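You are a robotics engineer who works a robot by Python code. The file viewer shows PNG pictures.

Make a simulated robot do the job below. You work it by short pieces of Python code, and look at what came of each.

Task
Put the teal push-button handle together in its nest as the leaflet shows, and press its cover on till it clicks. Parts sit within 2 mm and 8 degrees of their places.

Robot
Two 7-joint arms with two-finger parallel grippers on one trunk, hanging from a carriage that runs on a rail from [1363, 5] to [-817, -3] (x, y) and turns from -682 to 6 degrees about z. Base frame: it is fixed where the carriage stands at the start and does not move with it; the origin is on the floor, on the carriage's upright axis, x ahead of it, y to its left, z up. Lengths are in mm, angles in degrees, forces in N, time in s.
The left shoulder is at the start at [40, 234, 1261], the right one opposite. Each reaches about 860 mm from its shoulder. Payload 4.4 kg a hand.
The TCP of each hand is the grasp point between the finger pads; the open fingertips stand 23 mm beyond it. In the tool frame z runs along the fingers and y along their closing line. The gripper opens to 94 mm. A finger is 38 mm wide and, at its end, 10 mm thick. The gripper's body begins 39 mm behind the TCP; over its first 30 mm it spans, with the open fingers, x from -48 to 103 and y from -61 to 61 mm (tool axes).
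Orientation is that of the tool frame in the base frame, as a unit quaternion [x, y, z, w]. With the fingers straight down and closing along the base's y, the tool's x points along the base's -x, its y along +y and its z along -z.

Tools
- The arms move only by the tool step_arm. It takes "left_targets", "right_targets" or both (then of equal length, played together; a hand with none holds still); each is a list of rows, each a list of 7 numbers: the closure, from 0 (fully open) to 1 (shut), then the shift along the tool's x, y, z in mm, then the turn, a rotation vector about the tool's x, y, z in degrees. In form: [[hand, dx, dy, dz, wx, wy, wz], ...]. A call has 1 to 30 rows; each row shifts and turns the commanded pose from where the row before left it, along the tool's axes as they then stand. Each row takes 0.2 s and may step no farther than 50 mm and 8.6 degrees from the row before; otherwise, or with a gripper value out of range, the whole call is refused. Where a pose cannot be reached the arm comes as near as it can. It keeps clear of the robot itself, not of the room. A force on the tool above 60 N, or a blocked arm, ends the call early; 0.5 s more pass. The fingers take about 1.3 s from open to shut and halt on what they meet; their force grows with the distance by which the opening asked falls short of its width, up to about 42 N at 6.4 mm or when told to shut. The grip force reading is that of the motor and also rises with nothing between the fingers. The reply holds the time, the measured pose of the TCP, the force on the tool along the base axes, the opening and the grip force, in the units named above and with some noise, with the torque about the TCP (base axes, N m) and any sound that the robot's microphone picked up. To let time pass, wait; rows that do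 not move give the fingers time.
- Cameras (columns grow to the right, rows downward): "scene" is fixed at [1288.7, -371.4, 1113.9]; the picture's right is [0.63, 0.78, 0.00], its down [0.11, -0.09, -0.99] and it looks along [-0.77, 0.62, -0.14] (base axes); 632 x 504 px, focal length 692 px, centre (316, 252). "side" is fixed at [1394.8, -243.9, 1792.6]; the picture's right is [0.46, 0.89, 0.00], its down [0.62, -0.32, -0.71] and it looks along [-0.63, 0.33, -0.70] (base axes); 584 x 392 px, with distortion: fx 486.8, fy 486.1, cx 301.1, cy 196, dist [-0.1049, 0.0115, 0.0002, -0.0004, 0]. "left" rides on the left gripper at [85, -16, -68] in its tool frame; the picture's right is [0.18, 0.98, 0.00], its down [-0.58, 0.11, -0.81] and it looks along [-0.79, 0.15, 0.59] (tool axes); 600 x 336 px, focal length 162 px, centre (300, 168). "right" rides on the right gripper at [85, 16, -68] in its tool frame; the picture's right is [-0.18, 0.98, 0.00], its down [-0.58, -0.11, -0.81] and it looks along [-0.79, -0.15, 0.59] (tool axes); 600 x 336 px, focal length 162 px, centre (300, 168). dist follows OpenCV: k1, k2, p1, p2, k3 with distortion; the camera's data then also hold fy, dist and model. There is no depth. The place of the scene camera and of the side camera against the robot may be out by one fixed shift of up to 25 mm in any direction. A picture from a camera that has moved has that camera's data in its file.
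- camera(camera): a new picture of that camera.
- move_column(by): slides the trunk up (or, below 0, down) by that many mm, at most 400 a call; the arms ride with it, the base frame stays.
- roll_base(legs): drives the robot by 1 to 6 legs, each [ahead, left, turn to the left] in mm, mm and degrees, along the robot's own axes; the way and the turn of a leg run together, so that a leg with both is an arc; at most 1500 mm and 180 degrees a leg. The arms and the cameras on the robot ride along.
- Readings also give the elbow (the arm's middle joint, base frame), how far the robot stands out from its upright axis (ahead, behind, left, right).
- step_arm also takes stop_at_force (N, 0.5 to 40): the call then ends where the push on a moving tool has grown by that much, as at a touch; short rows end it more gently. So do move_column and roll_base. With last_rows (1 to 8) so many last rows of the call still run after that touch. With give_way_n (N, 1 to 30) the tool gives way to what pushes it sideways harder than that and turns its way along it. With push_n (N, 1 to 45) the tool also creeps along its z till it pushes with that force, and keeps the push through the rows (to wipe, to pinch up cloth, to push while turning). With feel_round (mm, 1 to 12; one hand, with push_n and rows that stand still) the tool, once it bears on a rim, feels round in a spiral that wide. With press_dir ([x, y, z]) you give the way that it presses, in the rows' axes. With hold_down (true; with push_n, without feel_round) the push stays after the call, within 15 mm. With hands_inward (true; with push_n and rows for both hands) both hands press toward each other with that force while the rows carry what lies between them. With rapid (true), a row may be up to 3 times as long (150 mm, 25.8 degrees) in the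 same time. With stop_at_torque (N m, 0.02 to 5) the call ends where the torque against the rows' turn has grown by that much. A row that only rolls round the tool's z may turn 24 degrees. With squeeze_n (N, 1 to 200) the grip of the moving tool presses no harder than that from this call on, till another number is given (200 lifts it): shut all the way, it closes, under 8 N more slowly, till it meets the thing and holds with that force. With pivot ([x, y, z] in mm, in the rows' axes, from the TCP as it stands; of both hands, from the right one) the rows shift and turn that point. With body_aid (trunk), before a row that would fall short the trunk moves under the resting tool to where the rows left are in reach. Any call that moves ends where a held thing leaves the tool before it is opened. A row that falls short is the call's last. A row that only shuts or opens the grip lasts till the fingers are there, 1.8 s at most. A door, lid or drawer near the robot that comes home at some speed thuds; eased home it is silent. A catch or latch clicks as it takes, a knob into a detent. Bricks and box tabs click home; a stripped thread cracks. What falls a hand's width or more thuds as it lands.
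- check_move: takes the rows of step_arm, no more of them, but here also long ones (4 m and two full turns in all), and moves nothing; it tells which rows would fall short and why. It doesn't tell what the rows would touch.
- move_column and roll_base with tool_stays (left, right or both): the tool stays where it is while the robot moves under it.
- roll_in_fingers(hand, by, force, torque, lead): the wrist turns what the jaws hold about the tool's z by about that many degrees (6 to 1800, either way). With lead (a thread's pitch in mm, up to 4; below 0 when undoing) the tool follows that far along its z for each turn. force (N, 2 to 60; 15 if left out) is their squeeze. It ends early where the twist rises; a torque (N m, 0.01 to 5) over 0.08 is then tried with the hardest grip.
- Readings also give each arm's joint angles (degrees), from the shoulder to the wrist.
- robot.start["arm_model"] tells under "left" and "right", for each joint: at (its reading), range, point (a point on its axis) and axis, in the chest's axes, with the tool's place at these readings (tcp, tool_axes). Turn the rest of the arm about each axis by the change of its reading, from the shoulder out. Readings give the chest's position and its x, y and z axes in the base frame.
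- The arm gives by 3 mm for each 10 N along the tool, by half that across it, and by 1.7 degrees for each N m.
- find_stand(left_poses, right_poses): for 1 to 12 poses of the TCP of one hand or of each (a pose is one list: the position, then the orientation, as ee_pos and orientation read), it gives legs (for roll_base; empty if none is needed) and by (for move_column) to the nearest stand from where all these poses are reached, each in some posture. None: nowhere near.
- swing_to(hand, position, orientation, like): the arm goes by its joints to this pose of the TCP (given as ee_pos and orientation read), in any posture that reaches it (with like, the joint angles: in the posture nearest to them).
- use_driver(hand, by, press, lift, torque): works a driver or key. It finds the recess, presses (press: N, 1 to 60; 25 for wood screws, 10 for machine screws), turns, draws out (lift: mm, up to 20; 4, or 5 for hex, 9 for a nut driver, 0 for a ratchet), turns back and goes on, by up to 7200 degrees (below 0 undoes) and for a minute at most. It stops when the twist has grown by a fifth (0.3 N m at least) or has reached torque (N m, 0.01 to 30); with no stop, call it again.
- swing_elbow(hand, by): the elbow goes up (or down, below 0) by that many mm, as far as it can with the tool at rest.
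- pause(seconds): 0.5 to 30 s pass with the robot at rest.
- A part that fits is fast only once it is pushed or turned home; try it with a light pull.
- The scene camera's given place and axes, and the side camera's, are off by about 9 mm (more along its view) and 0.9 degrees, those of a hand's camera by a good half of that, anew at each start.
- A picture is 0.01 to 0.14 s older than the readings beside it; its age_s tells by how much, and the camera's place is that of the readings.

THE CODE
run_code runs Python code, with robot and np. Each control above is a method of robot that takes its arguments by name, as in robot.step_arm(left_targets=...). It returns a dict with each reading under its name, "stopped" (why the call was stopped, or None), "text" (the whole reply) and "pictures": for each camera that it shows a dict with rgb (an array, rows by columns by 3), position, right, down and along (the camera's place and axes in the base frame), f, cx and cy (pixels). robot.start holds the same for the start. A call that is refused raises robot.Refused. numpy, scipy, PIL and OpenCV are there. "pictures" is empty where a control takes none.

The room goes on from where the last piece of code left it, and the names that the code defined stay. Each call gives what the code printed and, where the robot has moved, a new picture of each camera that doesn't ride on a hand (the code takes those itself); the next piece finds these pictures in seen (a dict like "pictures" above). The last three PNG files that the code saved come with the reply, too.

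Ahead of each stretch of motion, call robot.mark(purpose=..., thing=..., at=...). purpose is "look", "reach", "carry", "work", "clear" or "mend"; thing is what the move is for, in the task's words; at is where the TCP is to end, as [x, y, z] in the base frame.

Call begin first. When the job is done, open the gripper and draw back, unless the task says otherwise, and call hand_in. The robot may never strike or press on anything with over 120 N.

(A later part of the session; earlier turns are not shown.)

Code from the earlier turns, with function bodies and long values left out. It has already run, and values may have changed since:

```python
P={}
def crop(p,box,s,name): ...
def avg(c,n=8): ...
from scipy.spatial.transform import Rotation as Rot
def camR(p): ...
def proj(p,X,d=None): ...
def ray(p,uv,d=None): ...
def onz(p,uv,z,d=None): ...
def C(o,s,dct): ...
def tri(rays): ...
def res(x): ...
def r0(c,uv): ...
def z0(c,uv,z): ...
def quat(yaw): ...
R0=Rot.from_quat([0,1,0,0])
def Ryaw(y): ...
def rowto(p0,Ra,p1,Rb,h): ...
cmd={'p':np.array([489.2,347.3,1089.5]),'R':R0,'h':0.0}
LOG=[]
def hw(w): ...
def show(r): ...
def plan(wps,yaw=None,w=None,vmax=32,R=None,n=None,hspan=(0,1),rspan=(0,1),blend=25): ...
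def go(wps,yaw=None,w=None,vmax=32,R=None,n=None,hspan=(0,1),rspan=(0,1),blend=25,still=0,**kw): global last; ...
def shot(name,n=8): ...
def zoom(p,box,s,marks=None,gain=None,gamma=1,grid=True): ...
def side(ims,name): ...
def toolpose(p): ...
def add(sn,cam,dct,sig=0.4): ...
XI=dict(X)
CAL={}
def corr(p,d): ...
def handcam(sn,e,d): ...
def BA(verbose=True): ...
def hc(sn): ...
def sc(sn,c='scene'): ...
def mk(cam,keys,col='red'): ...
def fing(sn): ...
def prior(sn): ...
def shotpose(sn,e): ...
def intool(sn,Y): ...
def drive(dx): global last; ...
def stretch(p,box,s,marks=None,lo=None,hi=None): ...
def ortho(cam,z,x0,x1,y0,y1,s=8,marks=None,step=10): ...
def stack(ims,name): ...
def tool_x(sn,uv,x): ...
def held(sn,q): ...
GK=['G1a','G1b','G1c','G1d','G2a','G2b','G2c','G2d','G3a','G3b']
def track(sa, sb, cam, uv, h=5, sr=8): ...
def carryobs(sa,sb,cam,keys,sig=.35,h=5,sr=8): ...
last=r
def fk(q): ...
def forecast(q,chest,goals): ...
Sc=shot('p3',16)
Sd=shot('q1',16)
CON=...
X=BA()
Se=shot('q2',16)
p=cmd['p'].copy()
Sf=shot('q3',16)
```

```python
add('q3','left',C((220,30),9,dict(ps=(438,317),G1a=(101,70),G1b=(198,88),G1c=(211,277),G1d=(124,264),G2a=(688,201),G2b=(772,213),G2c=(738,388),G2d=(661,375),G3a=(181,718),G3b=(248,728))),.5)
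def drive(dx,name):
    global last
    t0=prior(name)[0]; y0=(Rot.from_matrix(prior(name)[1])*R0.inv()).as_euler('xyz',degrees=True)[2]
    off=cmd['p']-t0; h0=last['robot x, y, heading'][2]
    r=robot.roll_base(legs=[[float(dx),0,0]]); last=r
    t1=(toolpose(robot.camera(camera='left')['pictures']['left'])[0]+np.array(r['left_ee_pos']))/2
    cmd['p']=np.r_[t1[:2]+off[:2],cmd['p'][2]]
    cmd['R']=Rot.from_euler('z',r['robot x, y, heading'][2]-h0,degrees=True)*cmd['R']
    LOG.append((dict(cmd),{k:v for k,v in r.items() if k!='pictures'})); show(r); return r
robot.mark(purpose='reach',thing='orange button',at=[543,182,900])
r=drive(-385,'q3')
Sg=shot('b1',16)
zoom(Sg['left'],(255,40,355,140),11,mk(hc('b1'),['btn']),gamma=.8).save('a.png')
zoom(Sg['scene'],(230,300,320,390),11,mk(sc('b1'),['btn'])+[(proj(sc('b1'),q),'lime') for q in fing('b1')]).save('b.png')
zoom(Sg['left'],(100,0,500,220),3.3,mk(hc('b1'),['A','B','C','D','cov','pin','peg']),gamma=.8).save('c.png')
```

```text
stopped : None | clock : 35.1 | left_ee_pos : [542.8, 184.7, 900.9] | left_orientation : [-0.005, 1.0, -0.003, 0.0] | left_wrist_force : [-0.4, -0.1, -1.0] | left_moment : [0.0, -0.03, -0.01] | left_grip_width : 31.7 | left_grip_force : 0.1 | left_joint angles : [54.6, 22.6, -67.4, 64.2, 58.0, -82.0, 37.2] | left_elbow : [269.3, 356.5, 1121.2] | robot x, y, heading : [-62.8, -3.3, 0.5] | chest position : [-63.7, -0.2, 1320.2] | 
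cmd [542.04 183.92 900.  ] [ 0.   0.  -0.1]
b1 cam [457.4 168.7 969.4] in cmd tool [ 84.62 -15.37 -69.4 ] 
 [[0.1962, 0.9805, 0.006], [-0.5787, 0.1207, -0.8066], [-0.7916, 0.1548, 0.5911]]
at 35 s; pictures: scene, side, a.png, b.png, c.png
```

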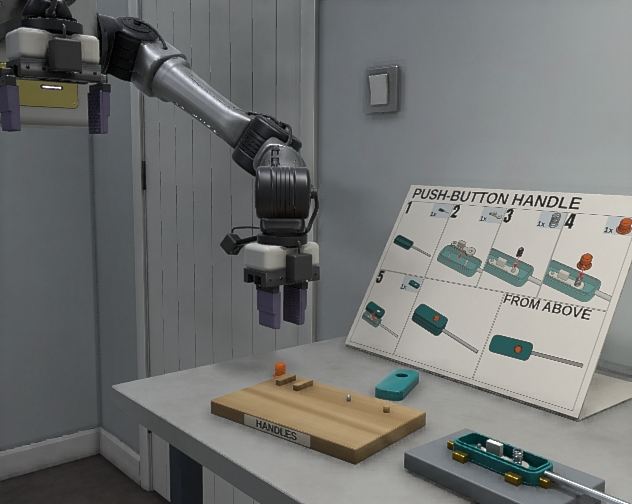

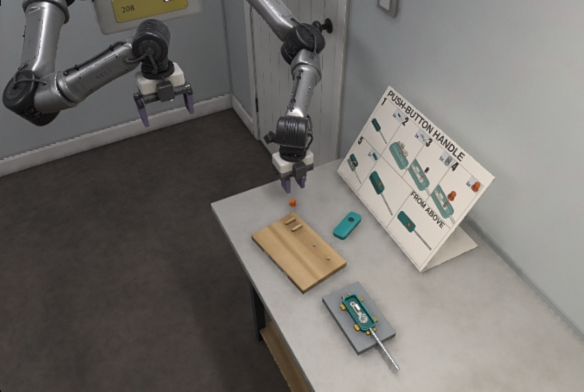

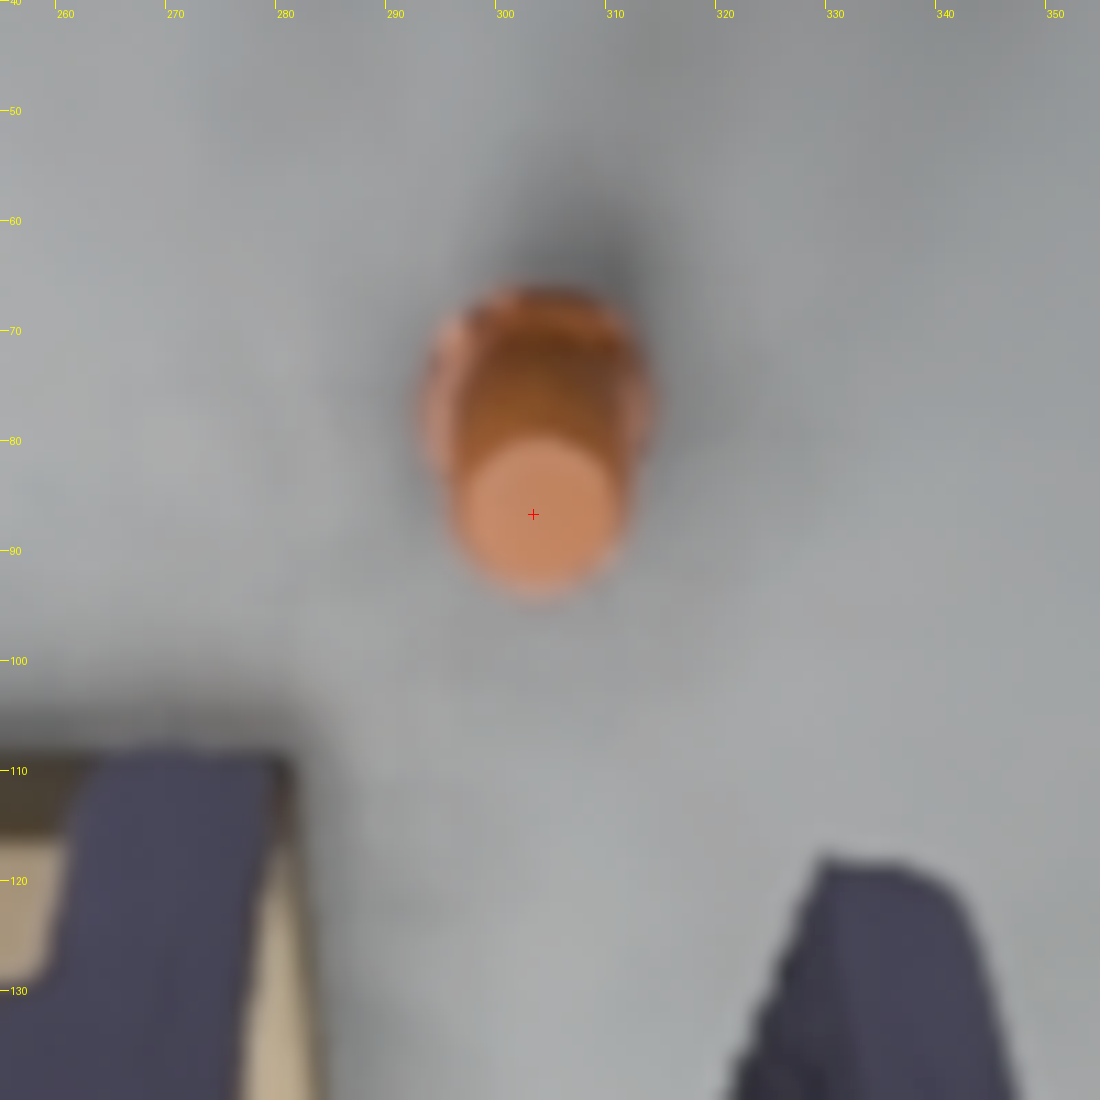

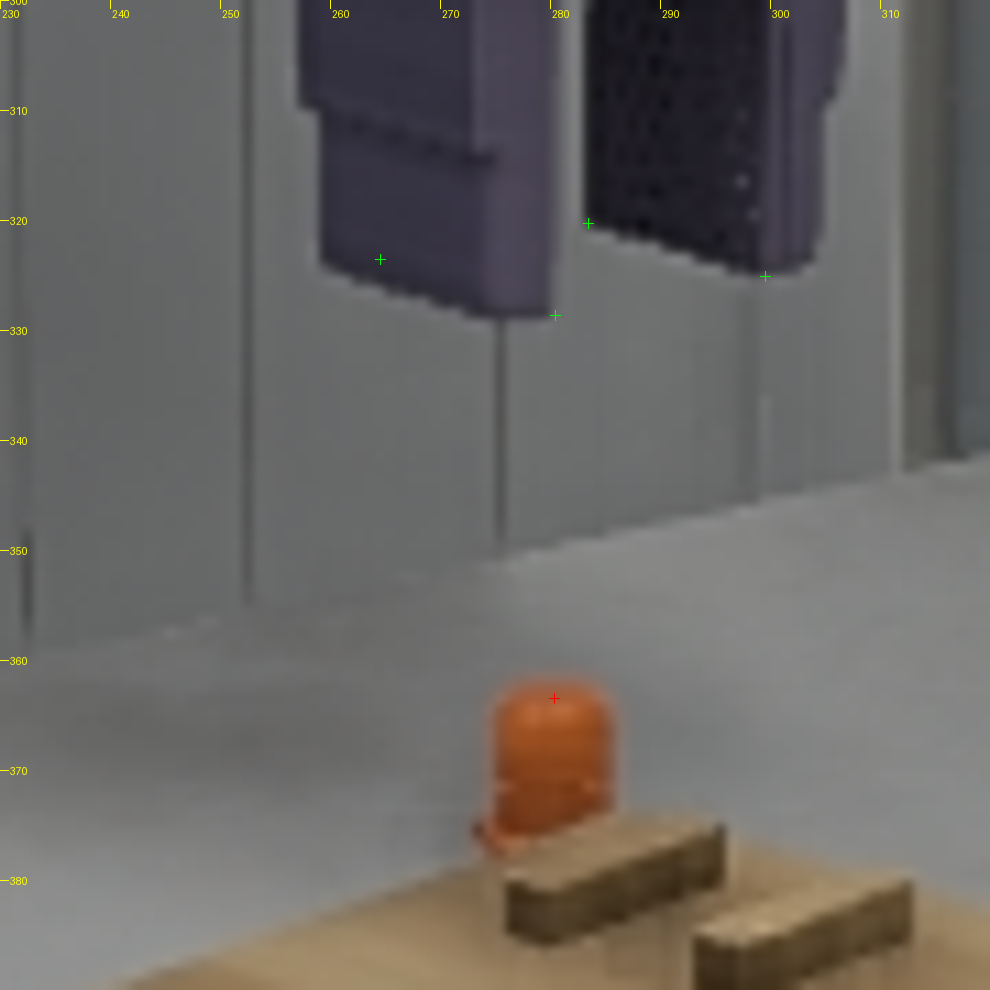

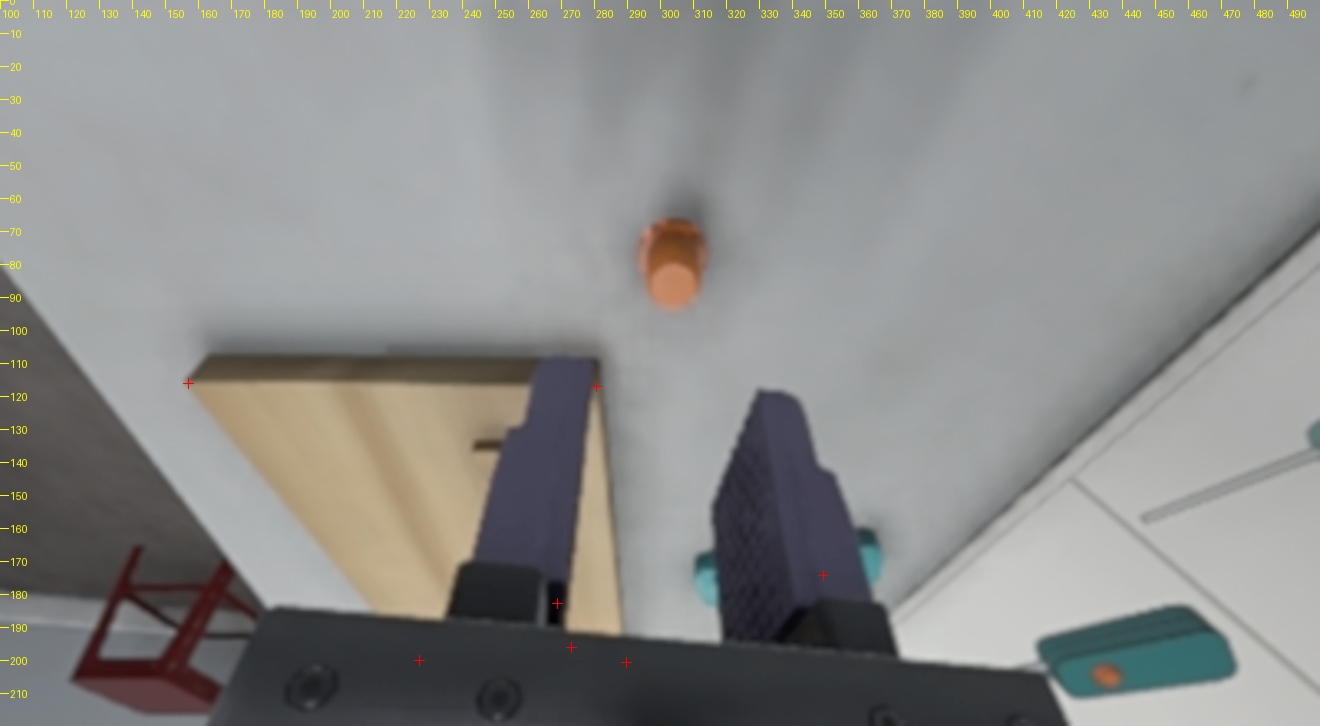

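```python
add('b1','left',{'btn':(303.9,87.0)},.3)
add('b1','left',C((100,0),3.3,{'A':(188,381)}),.6)
add('b1','left',C((255,40),11,{'D':(283,848),'Db':(291,752),'F++':(822,853)}),.5)
add('b1','scene',C((230,300),11,{'F-+':(765,277),'F--':(553,318),'F++':(585,225)}),.5)
add('l1','left',C((150,0),4.5,{'Db':(862,184)}),.6)
XI['Db']=XI['D']-[0,0,16]
CON+=[lambda X:(X['Db'][0]-X['D'][0])/.2,lambda X:(X['Db'][1]-X['D'][1])/.2]
X=BA()
for k in ['btn','D','Db']: print(k,X[k])
print(shotpose('b1',CAL['E']['b1'])[0],(Rot.from_matrix(shotpose('b1',CAL['E']['b1'])[1])*R0.inv()).as_euler('xyz',degrees=True))
def circ(c,r,z=None):
    t=np.linspace(0,2*np.pi,49); return np.c_[c[0]+r*np.cos(t),c[1]+r*np.sin(t),np.full(49,c[2] if z is None else z)]
b=X['btn'];zt=X['Db'][2]
cs=[circ(b,7),circ(b,7.75,b[2]-1.5),circ(b,10.5,zt),circ(b,10.5,zt+2)]
side([zoom(Sg['left'],(285,58,323,102),18,[(proj(hc('b1'),c),'cyan') for c in cs]),zoom(Sg['scene'],(265,355,295,385),26,[(proj(sc('b1'),c),'cyan') for c in cs])],'a.png')
side([zoom(P['right'],(450,3,482,30),22),zoom(P['scene'],(575,245,600,275),22)],'b.png')
```

```text
res s0 left F-- [-0.5   1.32]
  res l1 left F-+ [-0.05  0.88]
  res q3 left G2d [ 0.95 -0.22]
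cost 60.53132602201212 n 414 fg [-0.48  0.91 -0.06]
left [ 0.27  2.77  2.92 -0.1  -0.14 -0.1 ] [0.28 0.6  0.56 0.13 0.12 0.12] scene [ -3.85   5.24 -21.41   0.29   1.02  -0.29]
btn [536.41 186.38 819.35]
D [575.39 168.45 817.14]
Db [575.42 168.4  801.03]
[542.48 184.51 900.75] [-0.23 -0.07  0.39]
at 35 s; pictures: a.png, b.png
```

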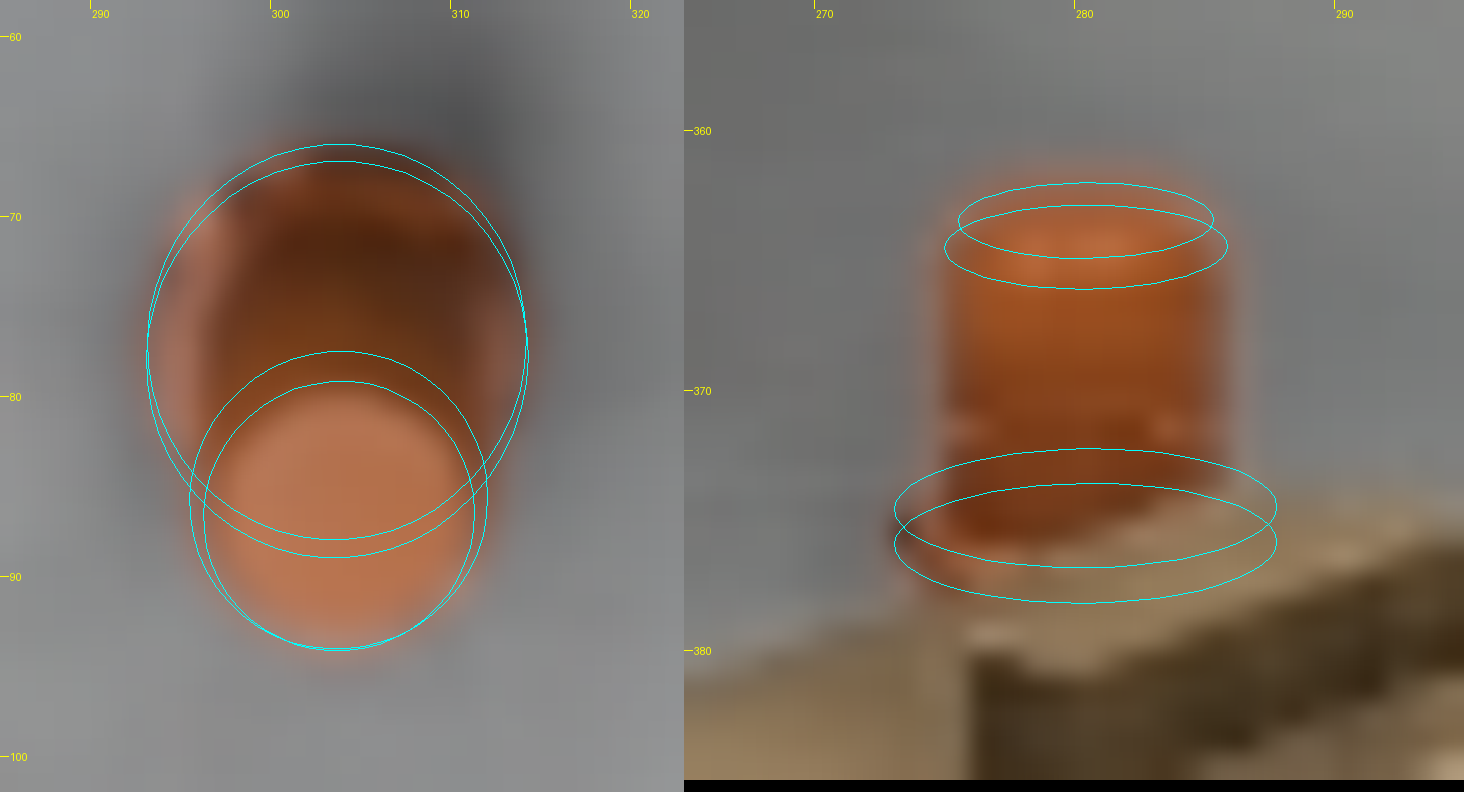

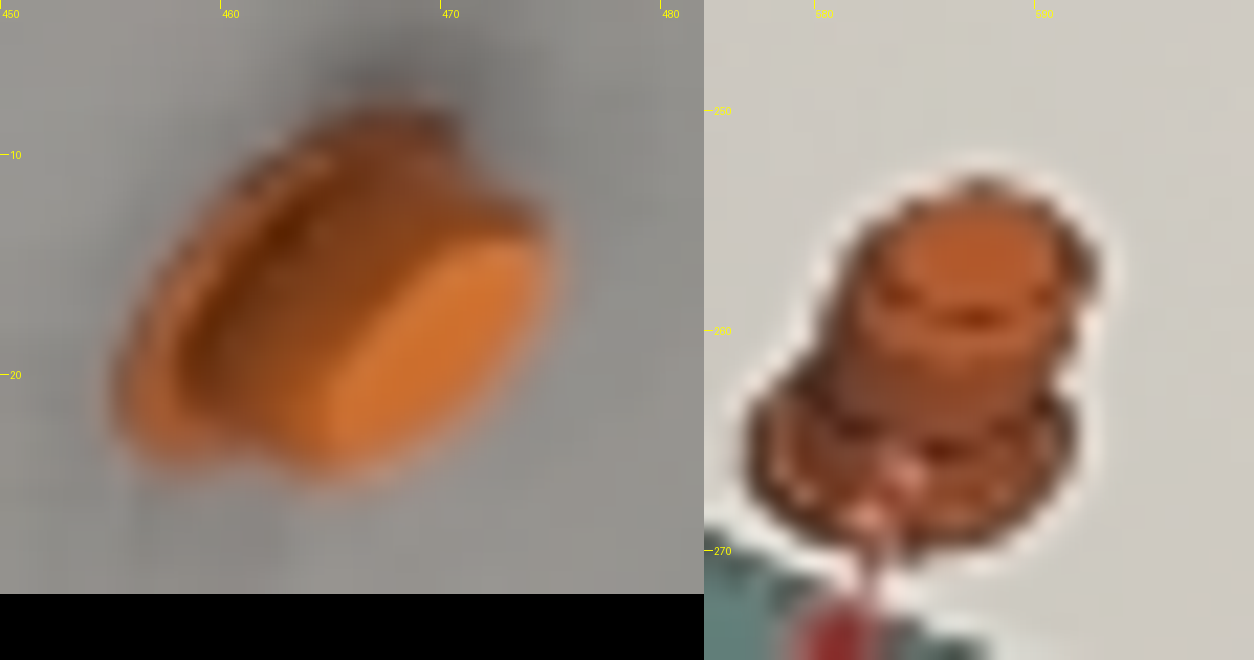

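```python
robot.mark(purpose='reach',thing='orange button',at=[539.4,186.4,832])
r=go([[539.0,185.9,860],[539.0,185.9,831.6]],w=25,vmax=18,still=1)
Sh=shot('b2',16)
print(prior('b2')[0])
zoom(Sh['left'],(265,95,345,165),14,[(proj(hc('b2'),c),'cyan') for c in cs[::2]],gamma=.8).save('a.png')
zoom(Sh['scene'],(245,340,315,390),14,mk(sc('b2'),['btn'])+[(proj(sc('b2'),q),'lime') for q in fing('b2')]).save('b.png')
```

```text
stopped : None | clock : 37.0 | left_ee_pos : [538.7, 186.4, 832.8] | left_orientation : [-0.007, 1.0, -0.002, -0.002] | left_wrist_force : [0.1, 0.1, -0.2] | left_moment : [0.04, 0.0, 0.02] | left_grip_width : 30.5 | left_grip_force : 0.0 | left_joint angles : [51.1, 18.1, -67.8, 52.7, 55.9, -74.4, 32.1] | left_elbow : [263.5, 327.4, 1100.4] | robot x, y, heading : [-63.2, -3.3, 0.5] | chest position : [-63.8, -0.2, 1320.2] | 
cmd [539.  185.9 831.6] [ 0.   0.  -0.1]
  > left joints allow a turn about the tool's z of: [210.0, -180.0]
b2 cam [454.8 170.6 902.8] in cmd tool [ 84.17 -15.45 -71.2 ] 
 [[0.1962, 0.9806, 0.0031], [-0.5841, 0.1194, -0.8029], [-0.7876, 0.1557, 0.5962]]
[539.03 186.49 832.94]
at 37 s; pictures: scene, side, a.png, b.png
```

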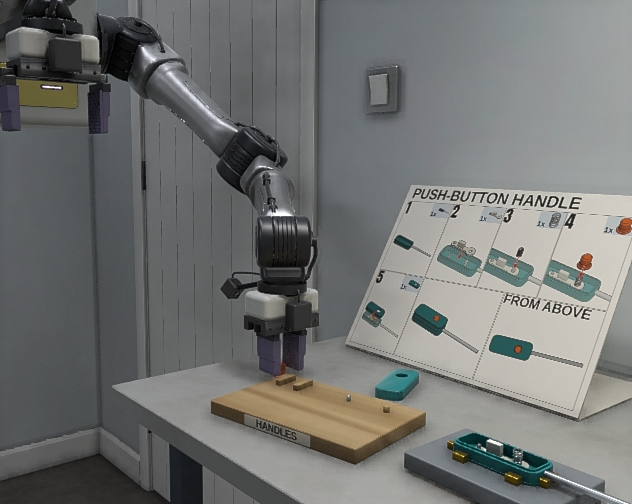

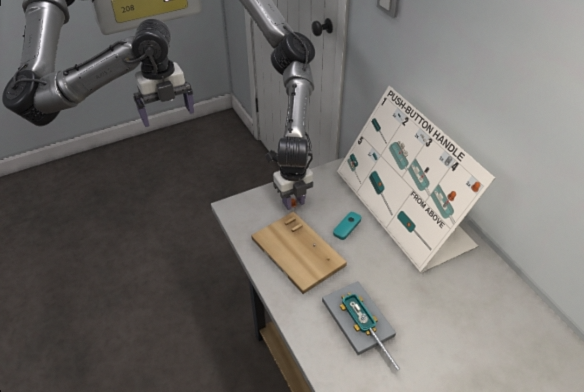

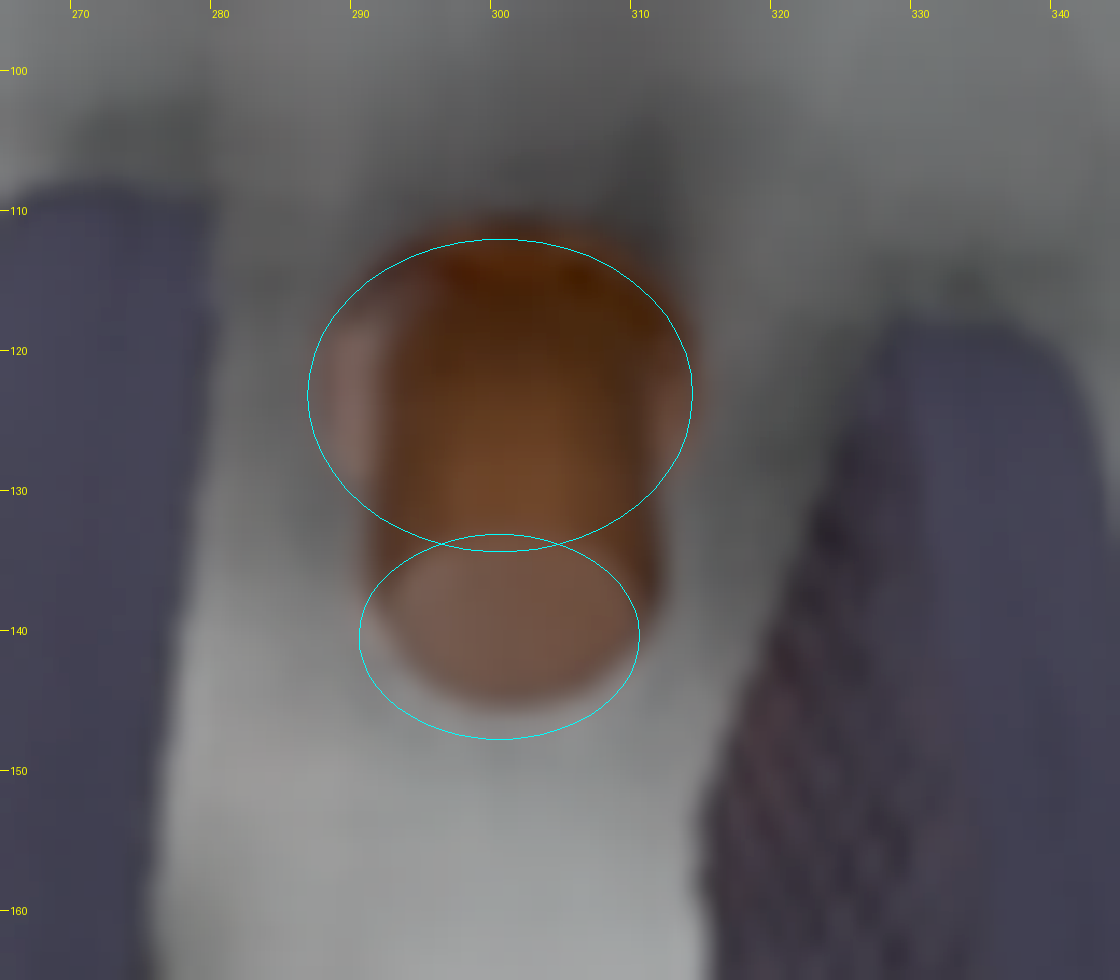

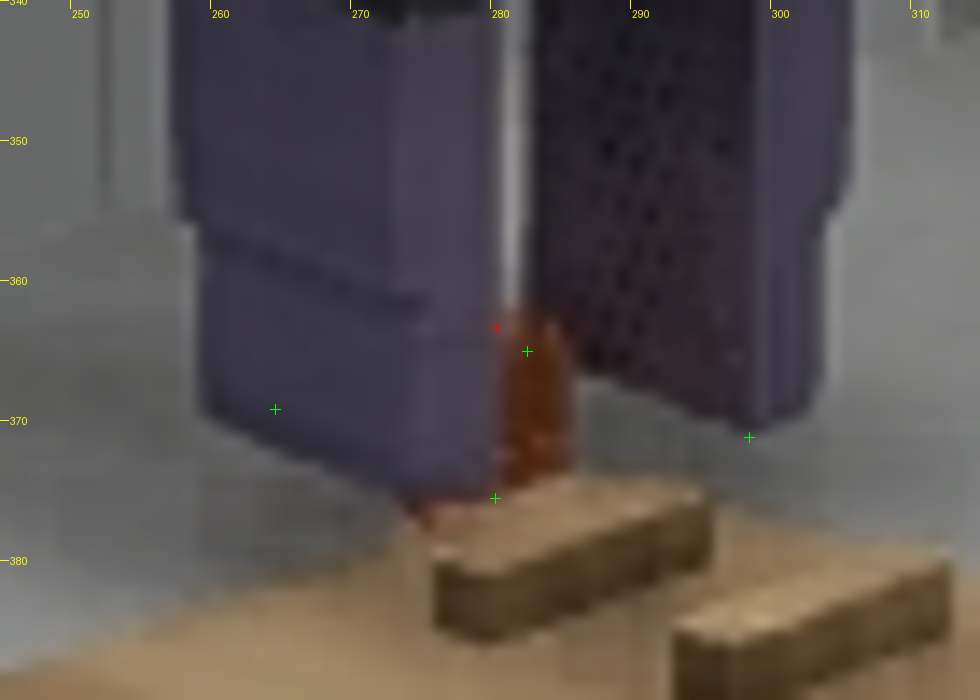

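```python
add('b2','left',{'btn':(301.3,139.2)},.4)
add('b2','scene',C((245,340),14,{'F-+':(754,433),'F--':(499,492)}),.5)
robot.mark(purpose='reach',thing='orange button',at=[539,186.5,833])
r=go([cmd['p']],w=0,n=1,still=5,squeeze_n=15)
Si=shot('b3',16)
X=BA(); print('button top in tool',intool('b2',X['btn']),shotpose('b2',CAL['E']['b2'])[0])
bt=intool('b2',X['btn'])
def tcirc(sn,c,r,dz=0):
    t=np.linspace(0,2*np.pi,49); return np.array([held(sn,[c[0]+r*np.cos(a),c[1]+r*np.sin(a),c[2]+dz]) for a in t])
def bcs(sn,bt): return [tcirc(sn,bt,6.2),tcirc(sn,bt,7.75,2),tcirc(sn,bt,10.5,18.3)]
side([zoom(Sh['left'],(280,103,322,153),16,[(proj(hc('b2'),c),'cyan') for c in bcs('b2',bt)],gamma=.7),zoom(Si['left'],(280,103,322,153),16,[(proj(hc('b3'),c),'cyan') for c in bcs('b3',bt)],gamma=.7)],'a.png')
```

```text
stopped : None | clock : 39.4 | left_ee_pos : [538.4, 185.9, 832.8] | left_orientation : [-0.007, 1.0, -0.002, -0.002] | left_wrist_force : [-0.6, -0.2, 0.3] | left_moment : [0.0, 0.0, 0.01] | left_grip_width : 14.6 | left_grip_force : 12.3 | left_joint angles : [51.1, 18.1, -67.8, 52.8, 55.9, -74.4, 32.2] | left_elbow : [262.4, 324.6, 1100.2] | robot x, y, heading : [-63.2, -3.3, 0.5] | chest position : [-63.8, -0.2, 1320.2] | 
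cmd [539.  185.9 831.6] [ 0.   0.  -0.1]
  > left joints allow a turn about the tool's z of: [210.0, -180.0]
b3 cam [454.5 170.2 902.7] in cmd tool [ 84.47 -15.85 -71.1 ] 
 [[0.196, 0.9806, 0.0028], [-0.5839, 0.119, -0.803], [-0.7878, 0.1558, 0.5959]]
  res s0 left F-- [-0.47  1.33]
  res l1 left F-+ [-0.04  0.87]
  res q3 left G2d [ 0.95 -0.22]
cost 62.00429064586631 n 420 fg [-0.47  0.93 -0.05]
left [ 0.22  2.85  2.81 -0.08 -0.12 -0.08] [0.28 0.6  0.56 0.13 0.12 0.12] scene [ -3.96   4.97 -21.67   0.27   1.03  -0.29]
button top in tool [ 3.26  0.19 14.4 ] [539.45 186.42 833.37]
at 39 s; pictures: scene, side, a.png
```

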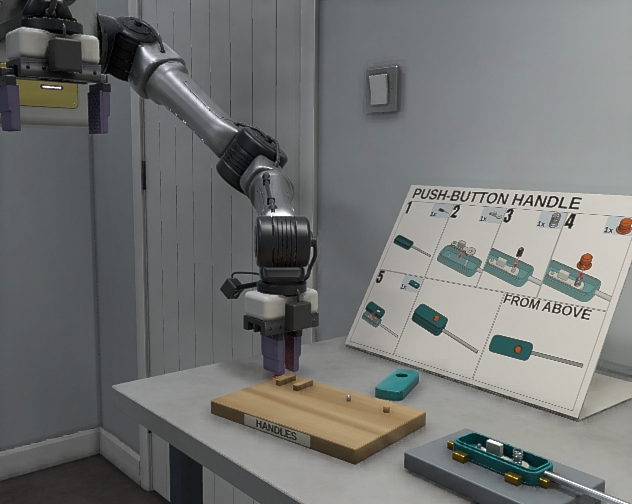

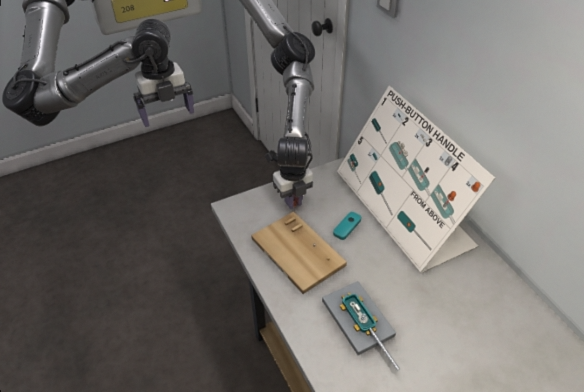

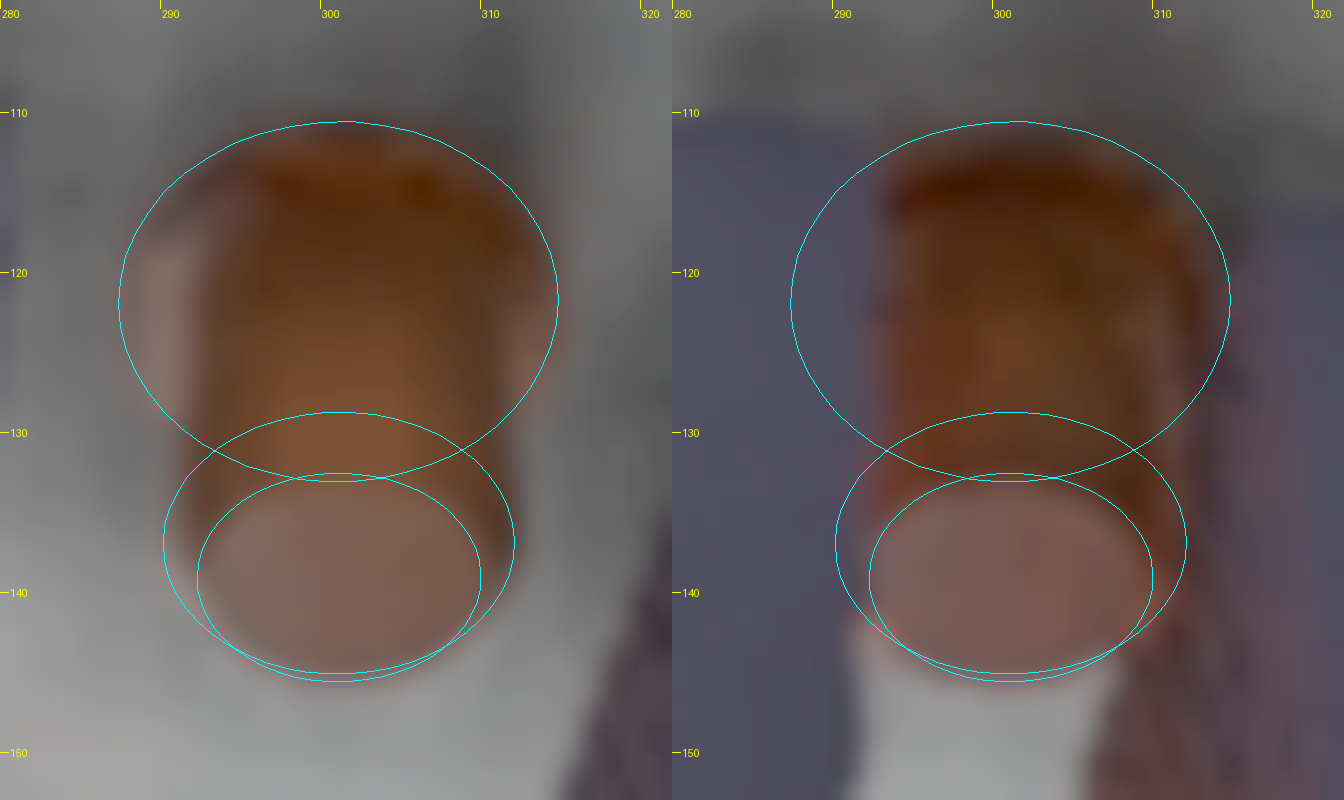

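```python
robot.mark(purpose='carry',thing='orange button',at=[960,153,905])
p=cmd['p'].copy()
r=go([p+[0,0,36],[545,152,905]],yaw=-0.5,blend=18,vmax=22)
if r and not r['stopped'] and r['left_grip_width']>12:
    shot('b4',2)
    r=drive(412,'b4')
    Sj=shot('r1',16)
    zoom(Sj['left'],(250,10,370,155),8,mk(hc('r1'),['ps','pb']+GK)+[(proj(hc('r1'),c),'cyan') for c in bcs('r1',bt)],gamma=.8).save('a.png')
    zoom(Sj['scene'],(480,385,570,480),12,mk(sc('r1'),['pb'])+[(proj(sc('r1'),q),'lime') for q in fing('r1')]+[(proj(sc('r1'),c),'cyan') for c in bcs('r1',bt)[2:]]).save('b.png')
```

```text
stopped : None | clock : 41.2 | left_ee_pos : [544.8, 152.4, 905.4] | left_orientation : [-0.002, 1.0, -0.002, 0.0] | left_wrist_force : [-0.3, -0.9, -0.1] | left_moment : [0.02, -0.01, 0.0] | left_grip_width : 14.6 | left_grip_force : 12.4 | left_joint angles : [55.5, 19.0, -67.7, 62.7, 57.2, -83.0, 38.8] | left_elbow : [277.6, 331.9, 1125.7] | robot x, y, heading : [-63.2, -3.3, 0.5] | chest position : [-64.5, -1.2, 1320.5] | 
cmd [545. 152. 905.] [ 0.   0.  -0.5]
  > left joints allow a turn about the tool's z of: [210.0, -170.0]
b4 cam [459.9 137.  973.7] in cmd tool [ 84.97 -15.74 -68.7 ] 
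 [[0.1971, 0.9804, 0.0019], [-0.581, 0.1184, -0.8053], [-0.7897, 0.1576, 0.5929]]
stopped : None | clock : 44.0 | left_ee_pos : [955.7, 154.1, 906.1] | left_orientation : [-0.002, 1.0, -0.002, 0.0] | left_wrist_force : [-0.4, -0.6, 0.9] | left_moment : [-0.04, -0.03, 0.03] | left_grip_width : 14.6 | left_grip_force : 12.1 | left_joint angles : [55.5, 19.0, -67.7, 62.6, 57.2, -83.0, 38.7] | left_elbow : [689.4, 333.0, 1121.9] | robot x, y, heading : [348.5, -0.1, 0.6] | chest position : [344.9, 2.3, 1318.9] | 
cmd [955.85 153.56 905.  ] [ 0.   0.  -0.4]
r1 cam [870.8 138.1 974.1] in cmd tool [ 84.94 -16.05 -69.1 ] 
 [[0.1937, 0.981, 0.0029], [-0.5814, 0.1172, -0.8051], [-0.7902, 0.1543, 0.5931]]
at 44 s; pictures: scene, side, a.png, b.png
```

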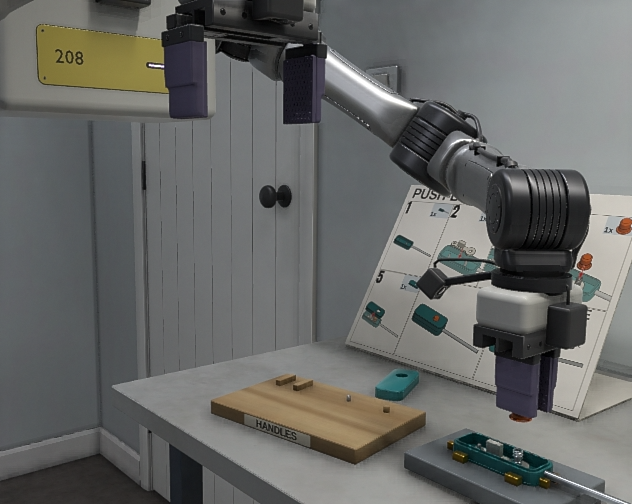

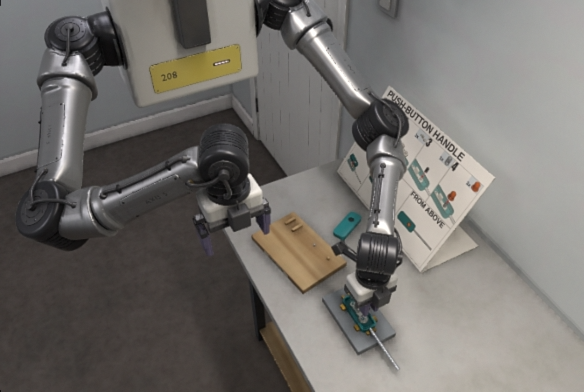

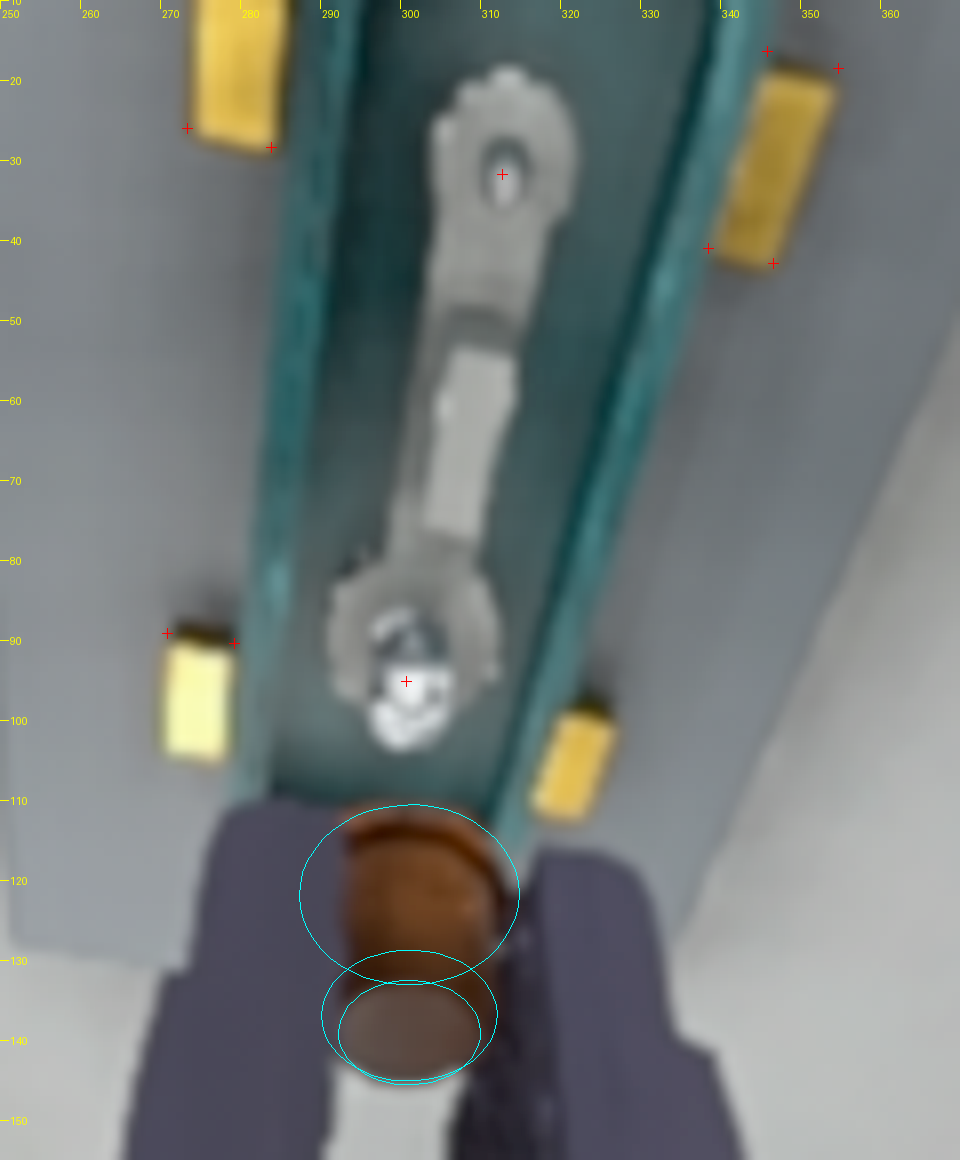

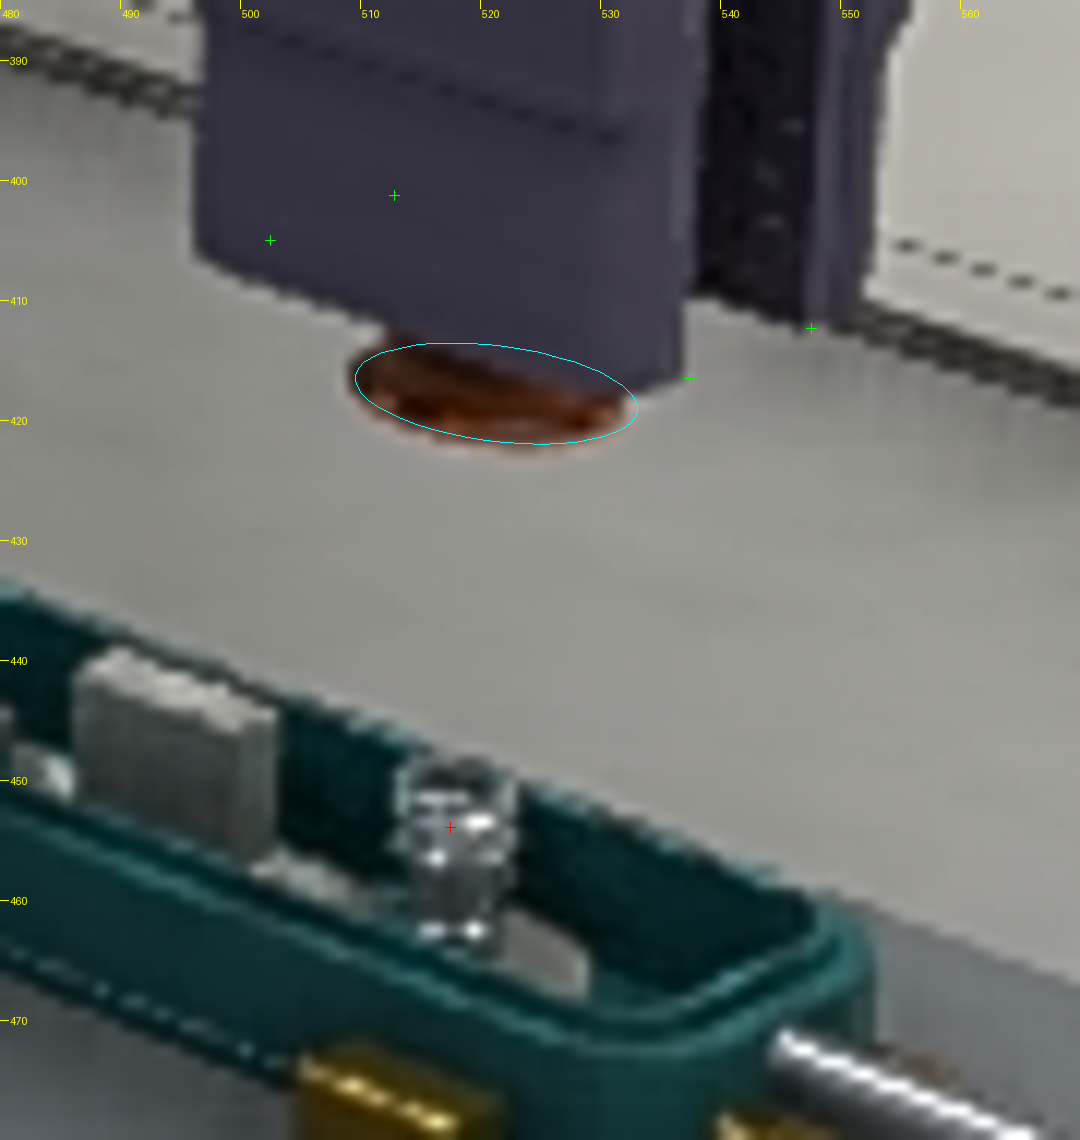

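```python
add('r1','left',C((250,10),8,dict(ps=(505,187),G1c=(277,156),G1d=(193,138),G2a=(764,66),G2b=(839,85),G2c=(772,274),G2d=(714,256),G3a=(168,640),G3b=(236,649),G4a=(560,709),G4b=(617,718))),.55)
add('r1','left',C((250,10),8,dict(st=(410,712),Hbt=(408,1030))),.35)
add('r1','scene',C((480,385),12,dict(st=(456,778),Hbb=(489,398))),.35)
add('r1','scene',C((480,385),12,{'F-+':(808,330),'F--':(685,381)}),.5)
add('q3','left',C((220,30),9,dict(G4a=(598,783),G4b=(665,792))),.55)
add('n1','left',C((230,0),8,dict(G4a=(722,707),G4b=(773,712))),.5)
XI.update(st=np.array([951,153.4,841]),Hbt=bt.copy(),Hbb=bt+[0,0,18.3],G4a=np.array([955,173,827.]),G4b=np.array([955,180,827.]))
CON+=[lambda X:(X['G4a'][2]-X['G1a'][2])/.2,lambda X:(X['G4b'][2]-X['G1a'][2])/.2,lambda X:(X['Hbb'][2]-X['Hbt'][2]-18.2)/.3,lambda X:(X['Hbt'][2]-14.4)/.4,lambda X:(X['Hbb'][0]-X['Hbt'][0])/.3,lambda X:(X['Hbb'][1]-X['Hbt'][1])/.15,lambda X:X['Hbt'][1]/.4]
X=BA()
for k in ['st','pb','Hbt','Hbb']: print(k,X[k])
print(shotpose('r1',CAL['E']['r1'])[0],'offset',held('r1',X['Hbb'])-X['st'])
```

```text
res s0 left F-- [-0.44  1.34]
  res l1 left F-+ [-0.05  0.89]
  res q3 left G2d [ 1.02 -0.28]
cost 66.76530626348004 n 469 fg [-0.45  0.95 -0.35]
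left [ 0.17  3.16  2.52 -0.06 -0.09 -0.09] [0.28 0.44 0.48 0.13 0.12 0.11] scene [ -4.05   4.57 -21.75   0.26   1.03  -0.3 ]
st [951.09 153.64 841.68]
pb [950.82 153.41 837.56]
Hbt [ 3.34  0.05 14.52]
Hbb [ 3.25  0.06 32.7 ]
[955.29 153.72 905.55] offset [ 0.92  0.05 31.17]
at 44 s; pictures: none, as the robot has not moved
```

```python
robot.mark(purpose='carry',thing='orange button',at=[954.4,153.6,877.5])
r=go([cmd['p']+[-0.9,-0.1,-28]],vmax=12,still=2)
Sk=shot('r2',16)
print(prior('r2')[0])
zoom(Sk['left'],(250,25,370,155),9,mk(hc('r2'),['ps','st','G4a','G4b']+GK),gamma=.8).save('a.png')
zoom(Sk['scene'],(485,420,555,480),16,mk(sc('r2'),['st'])+[(proj(sc('r2'),q),'lime') for q in fing('r2')]+[(proj(sc('r2'),c),'cyan') for c in bcs('r2',X['Hbt'])[2:]]).save('b.png')
```

```text
stopped : None | clock : 45.4 | left_ee_pos : [954.0, 153.0, 877.3] | left_orientation : [-0.002, 1.0, -0.002, 0.0] | left_wrist_force : [0.0, 0.3, -0.3] | left_moment : [0.02, -0.04, 0.0] | left_grip_width : 14.6 | left_grip_force : 12.0 | left_joint angles : [53.9, 17.4, -68.0, 58.4, 56.2, -79.9, 36.9] | left_elbow : [684.7, 325.4, 1115.9] | robot x, y, heading : [348.9, -0.1, 0.6] | chest position : [345.2, 2.3, 1318.9] | 
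cmd [954.95 153.46 877.  ] [ 0.   0.  -0.4]
  > left joints allow a turn about the tool's z of: [210.0, -170.0]
r2 cam [870.2 136.9 946.4] in cmd tool [ 84.63 -17.15 -69.4 ] 
 [[0.1933, 0.9811, 0.0038], [-0.5821, 0.1178, -0.8046], [-0.7898, 0.1533, 0.5939]]
[954.69 153.07 877.52]
at 45 s; pictures: scene, side, a.png, b.png
```

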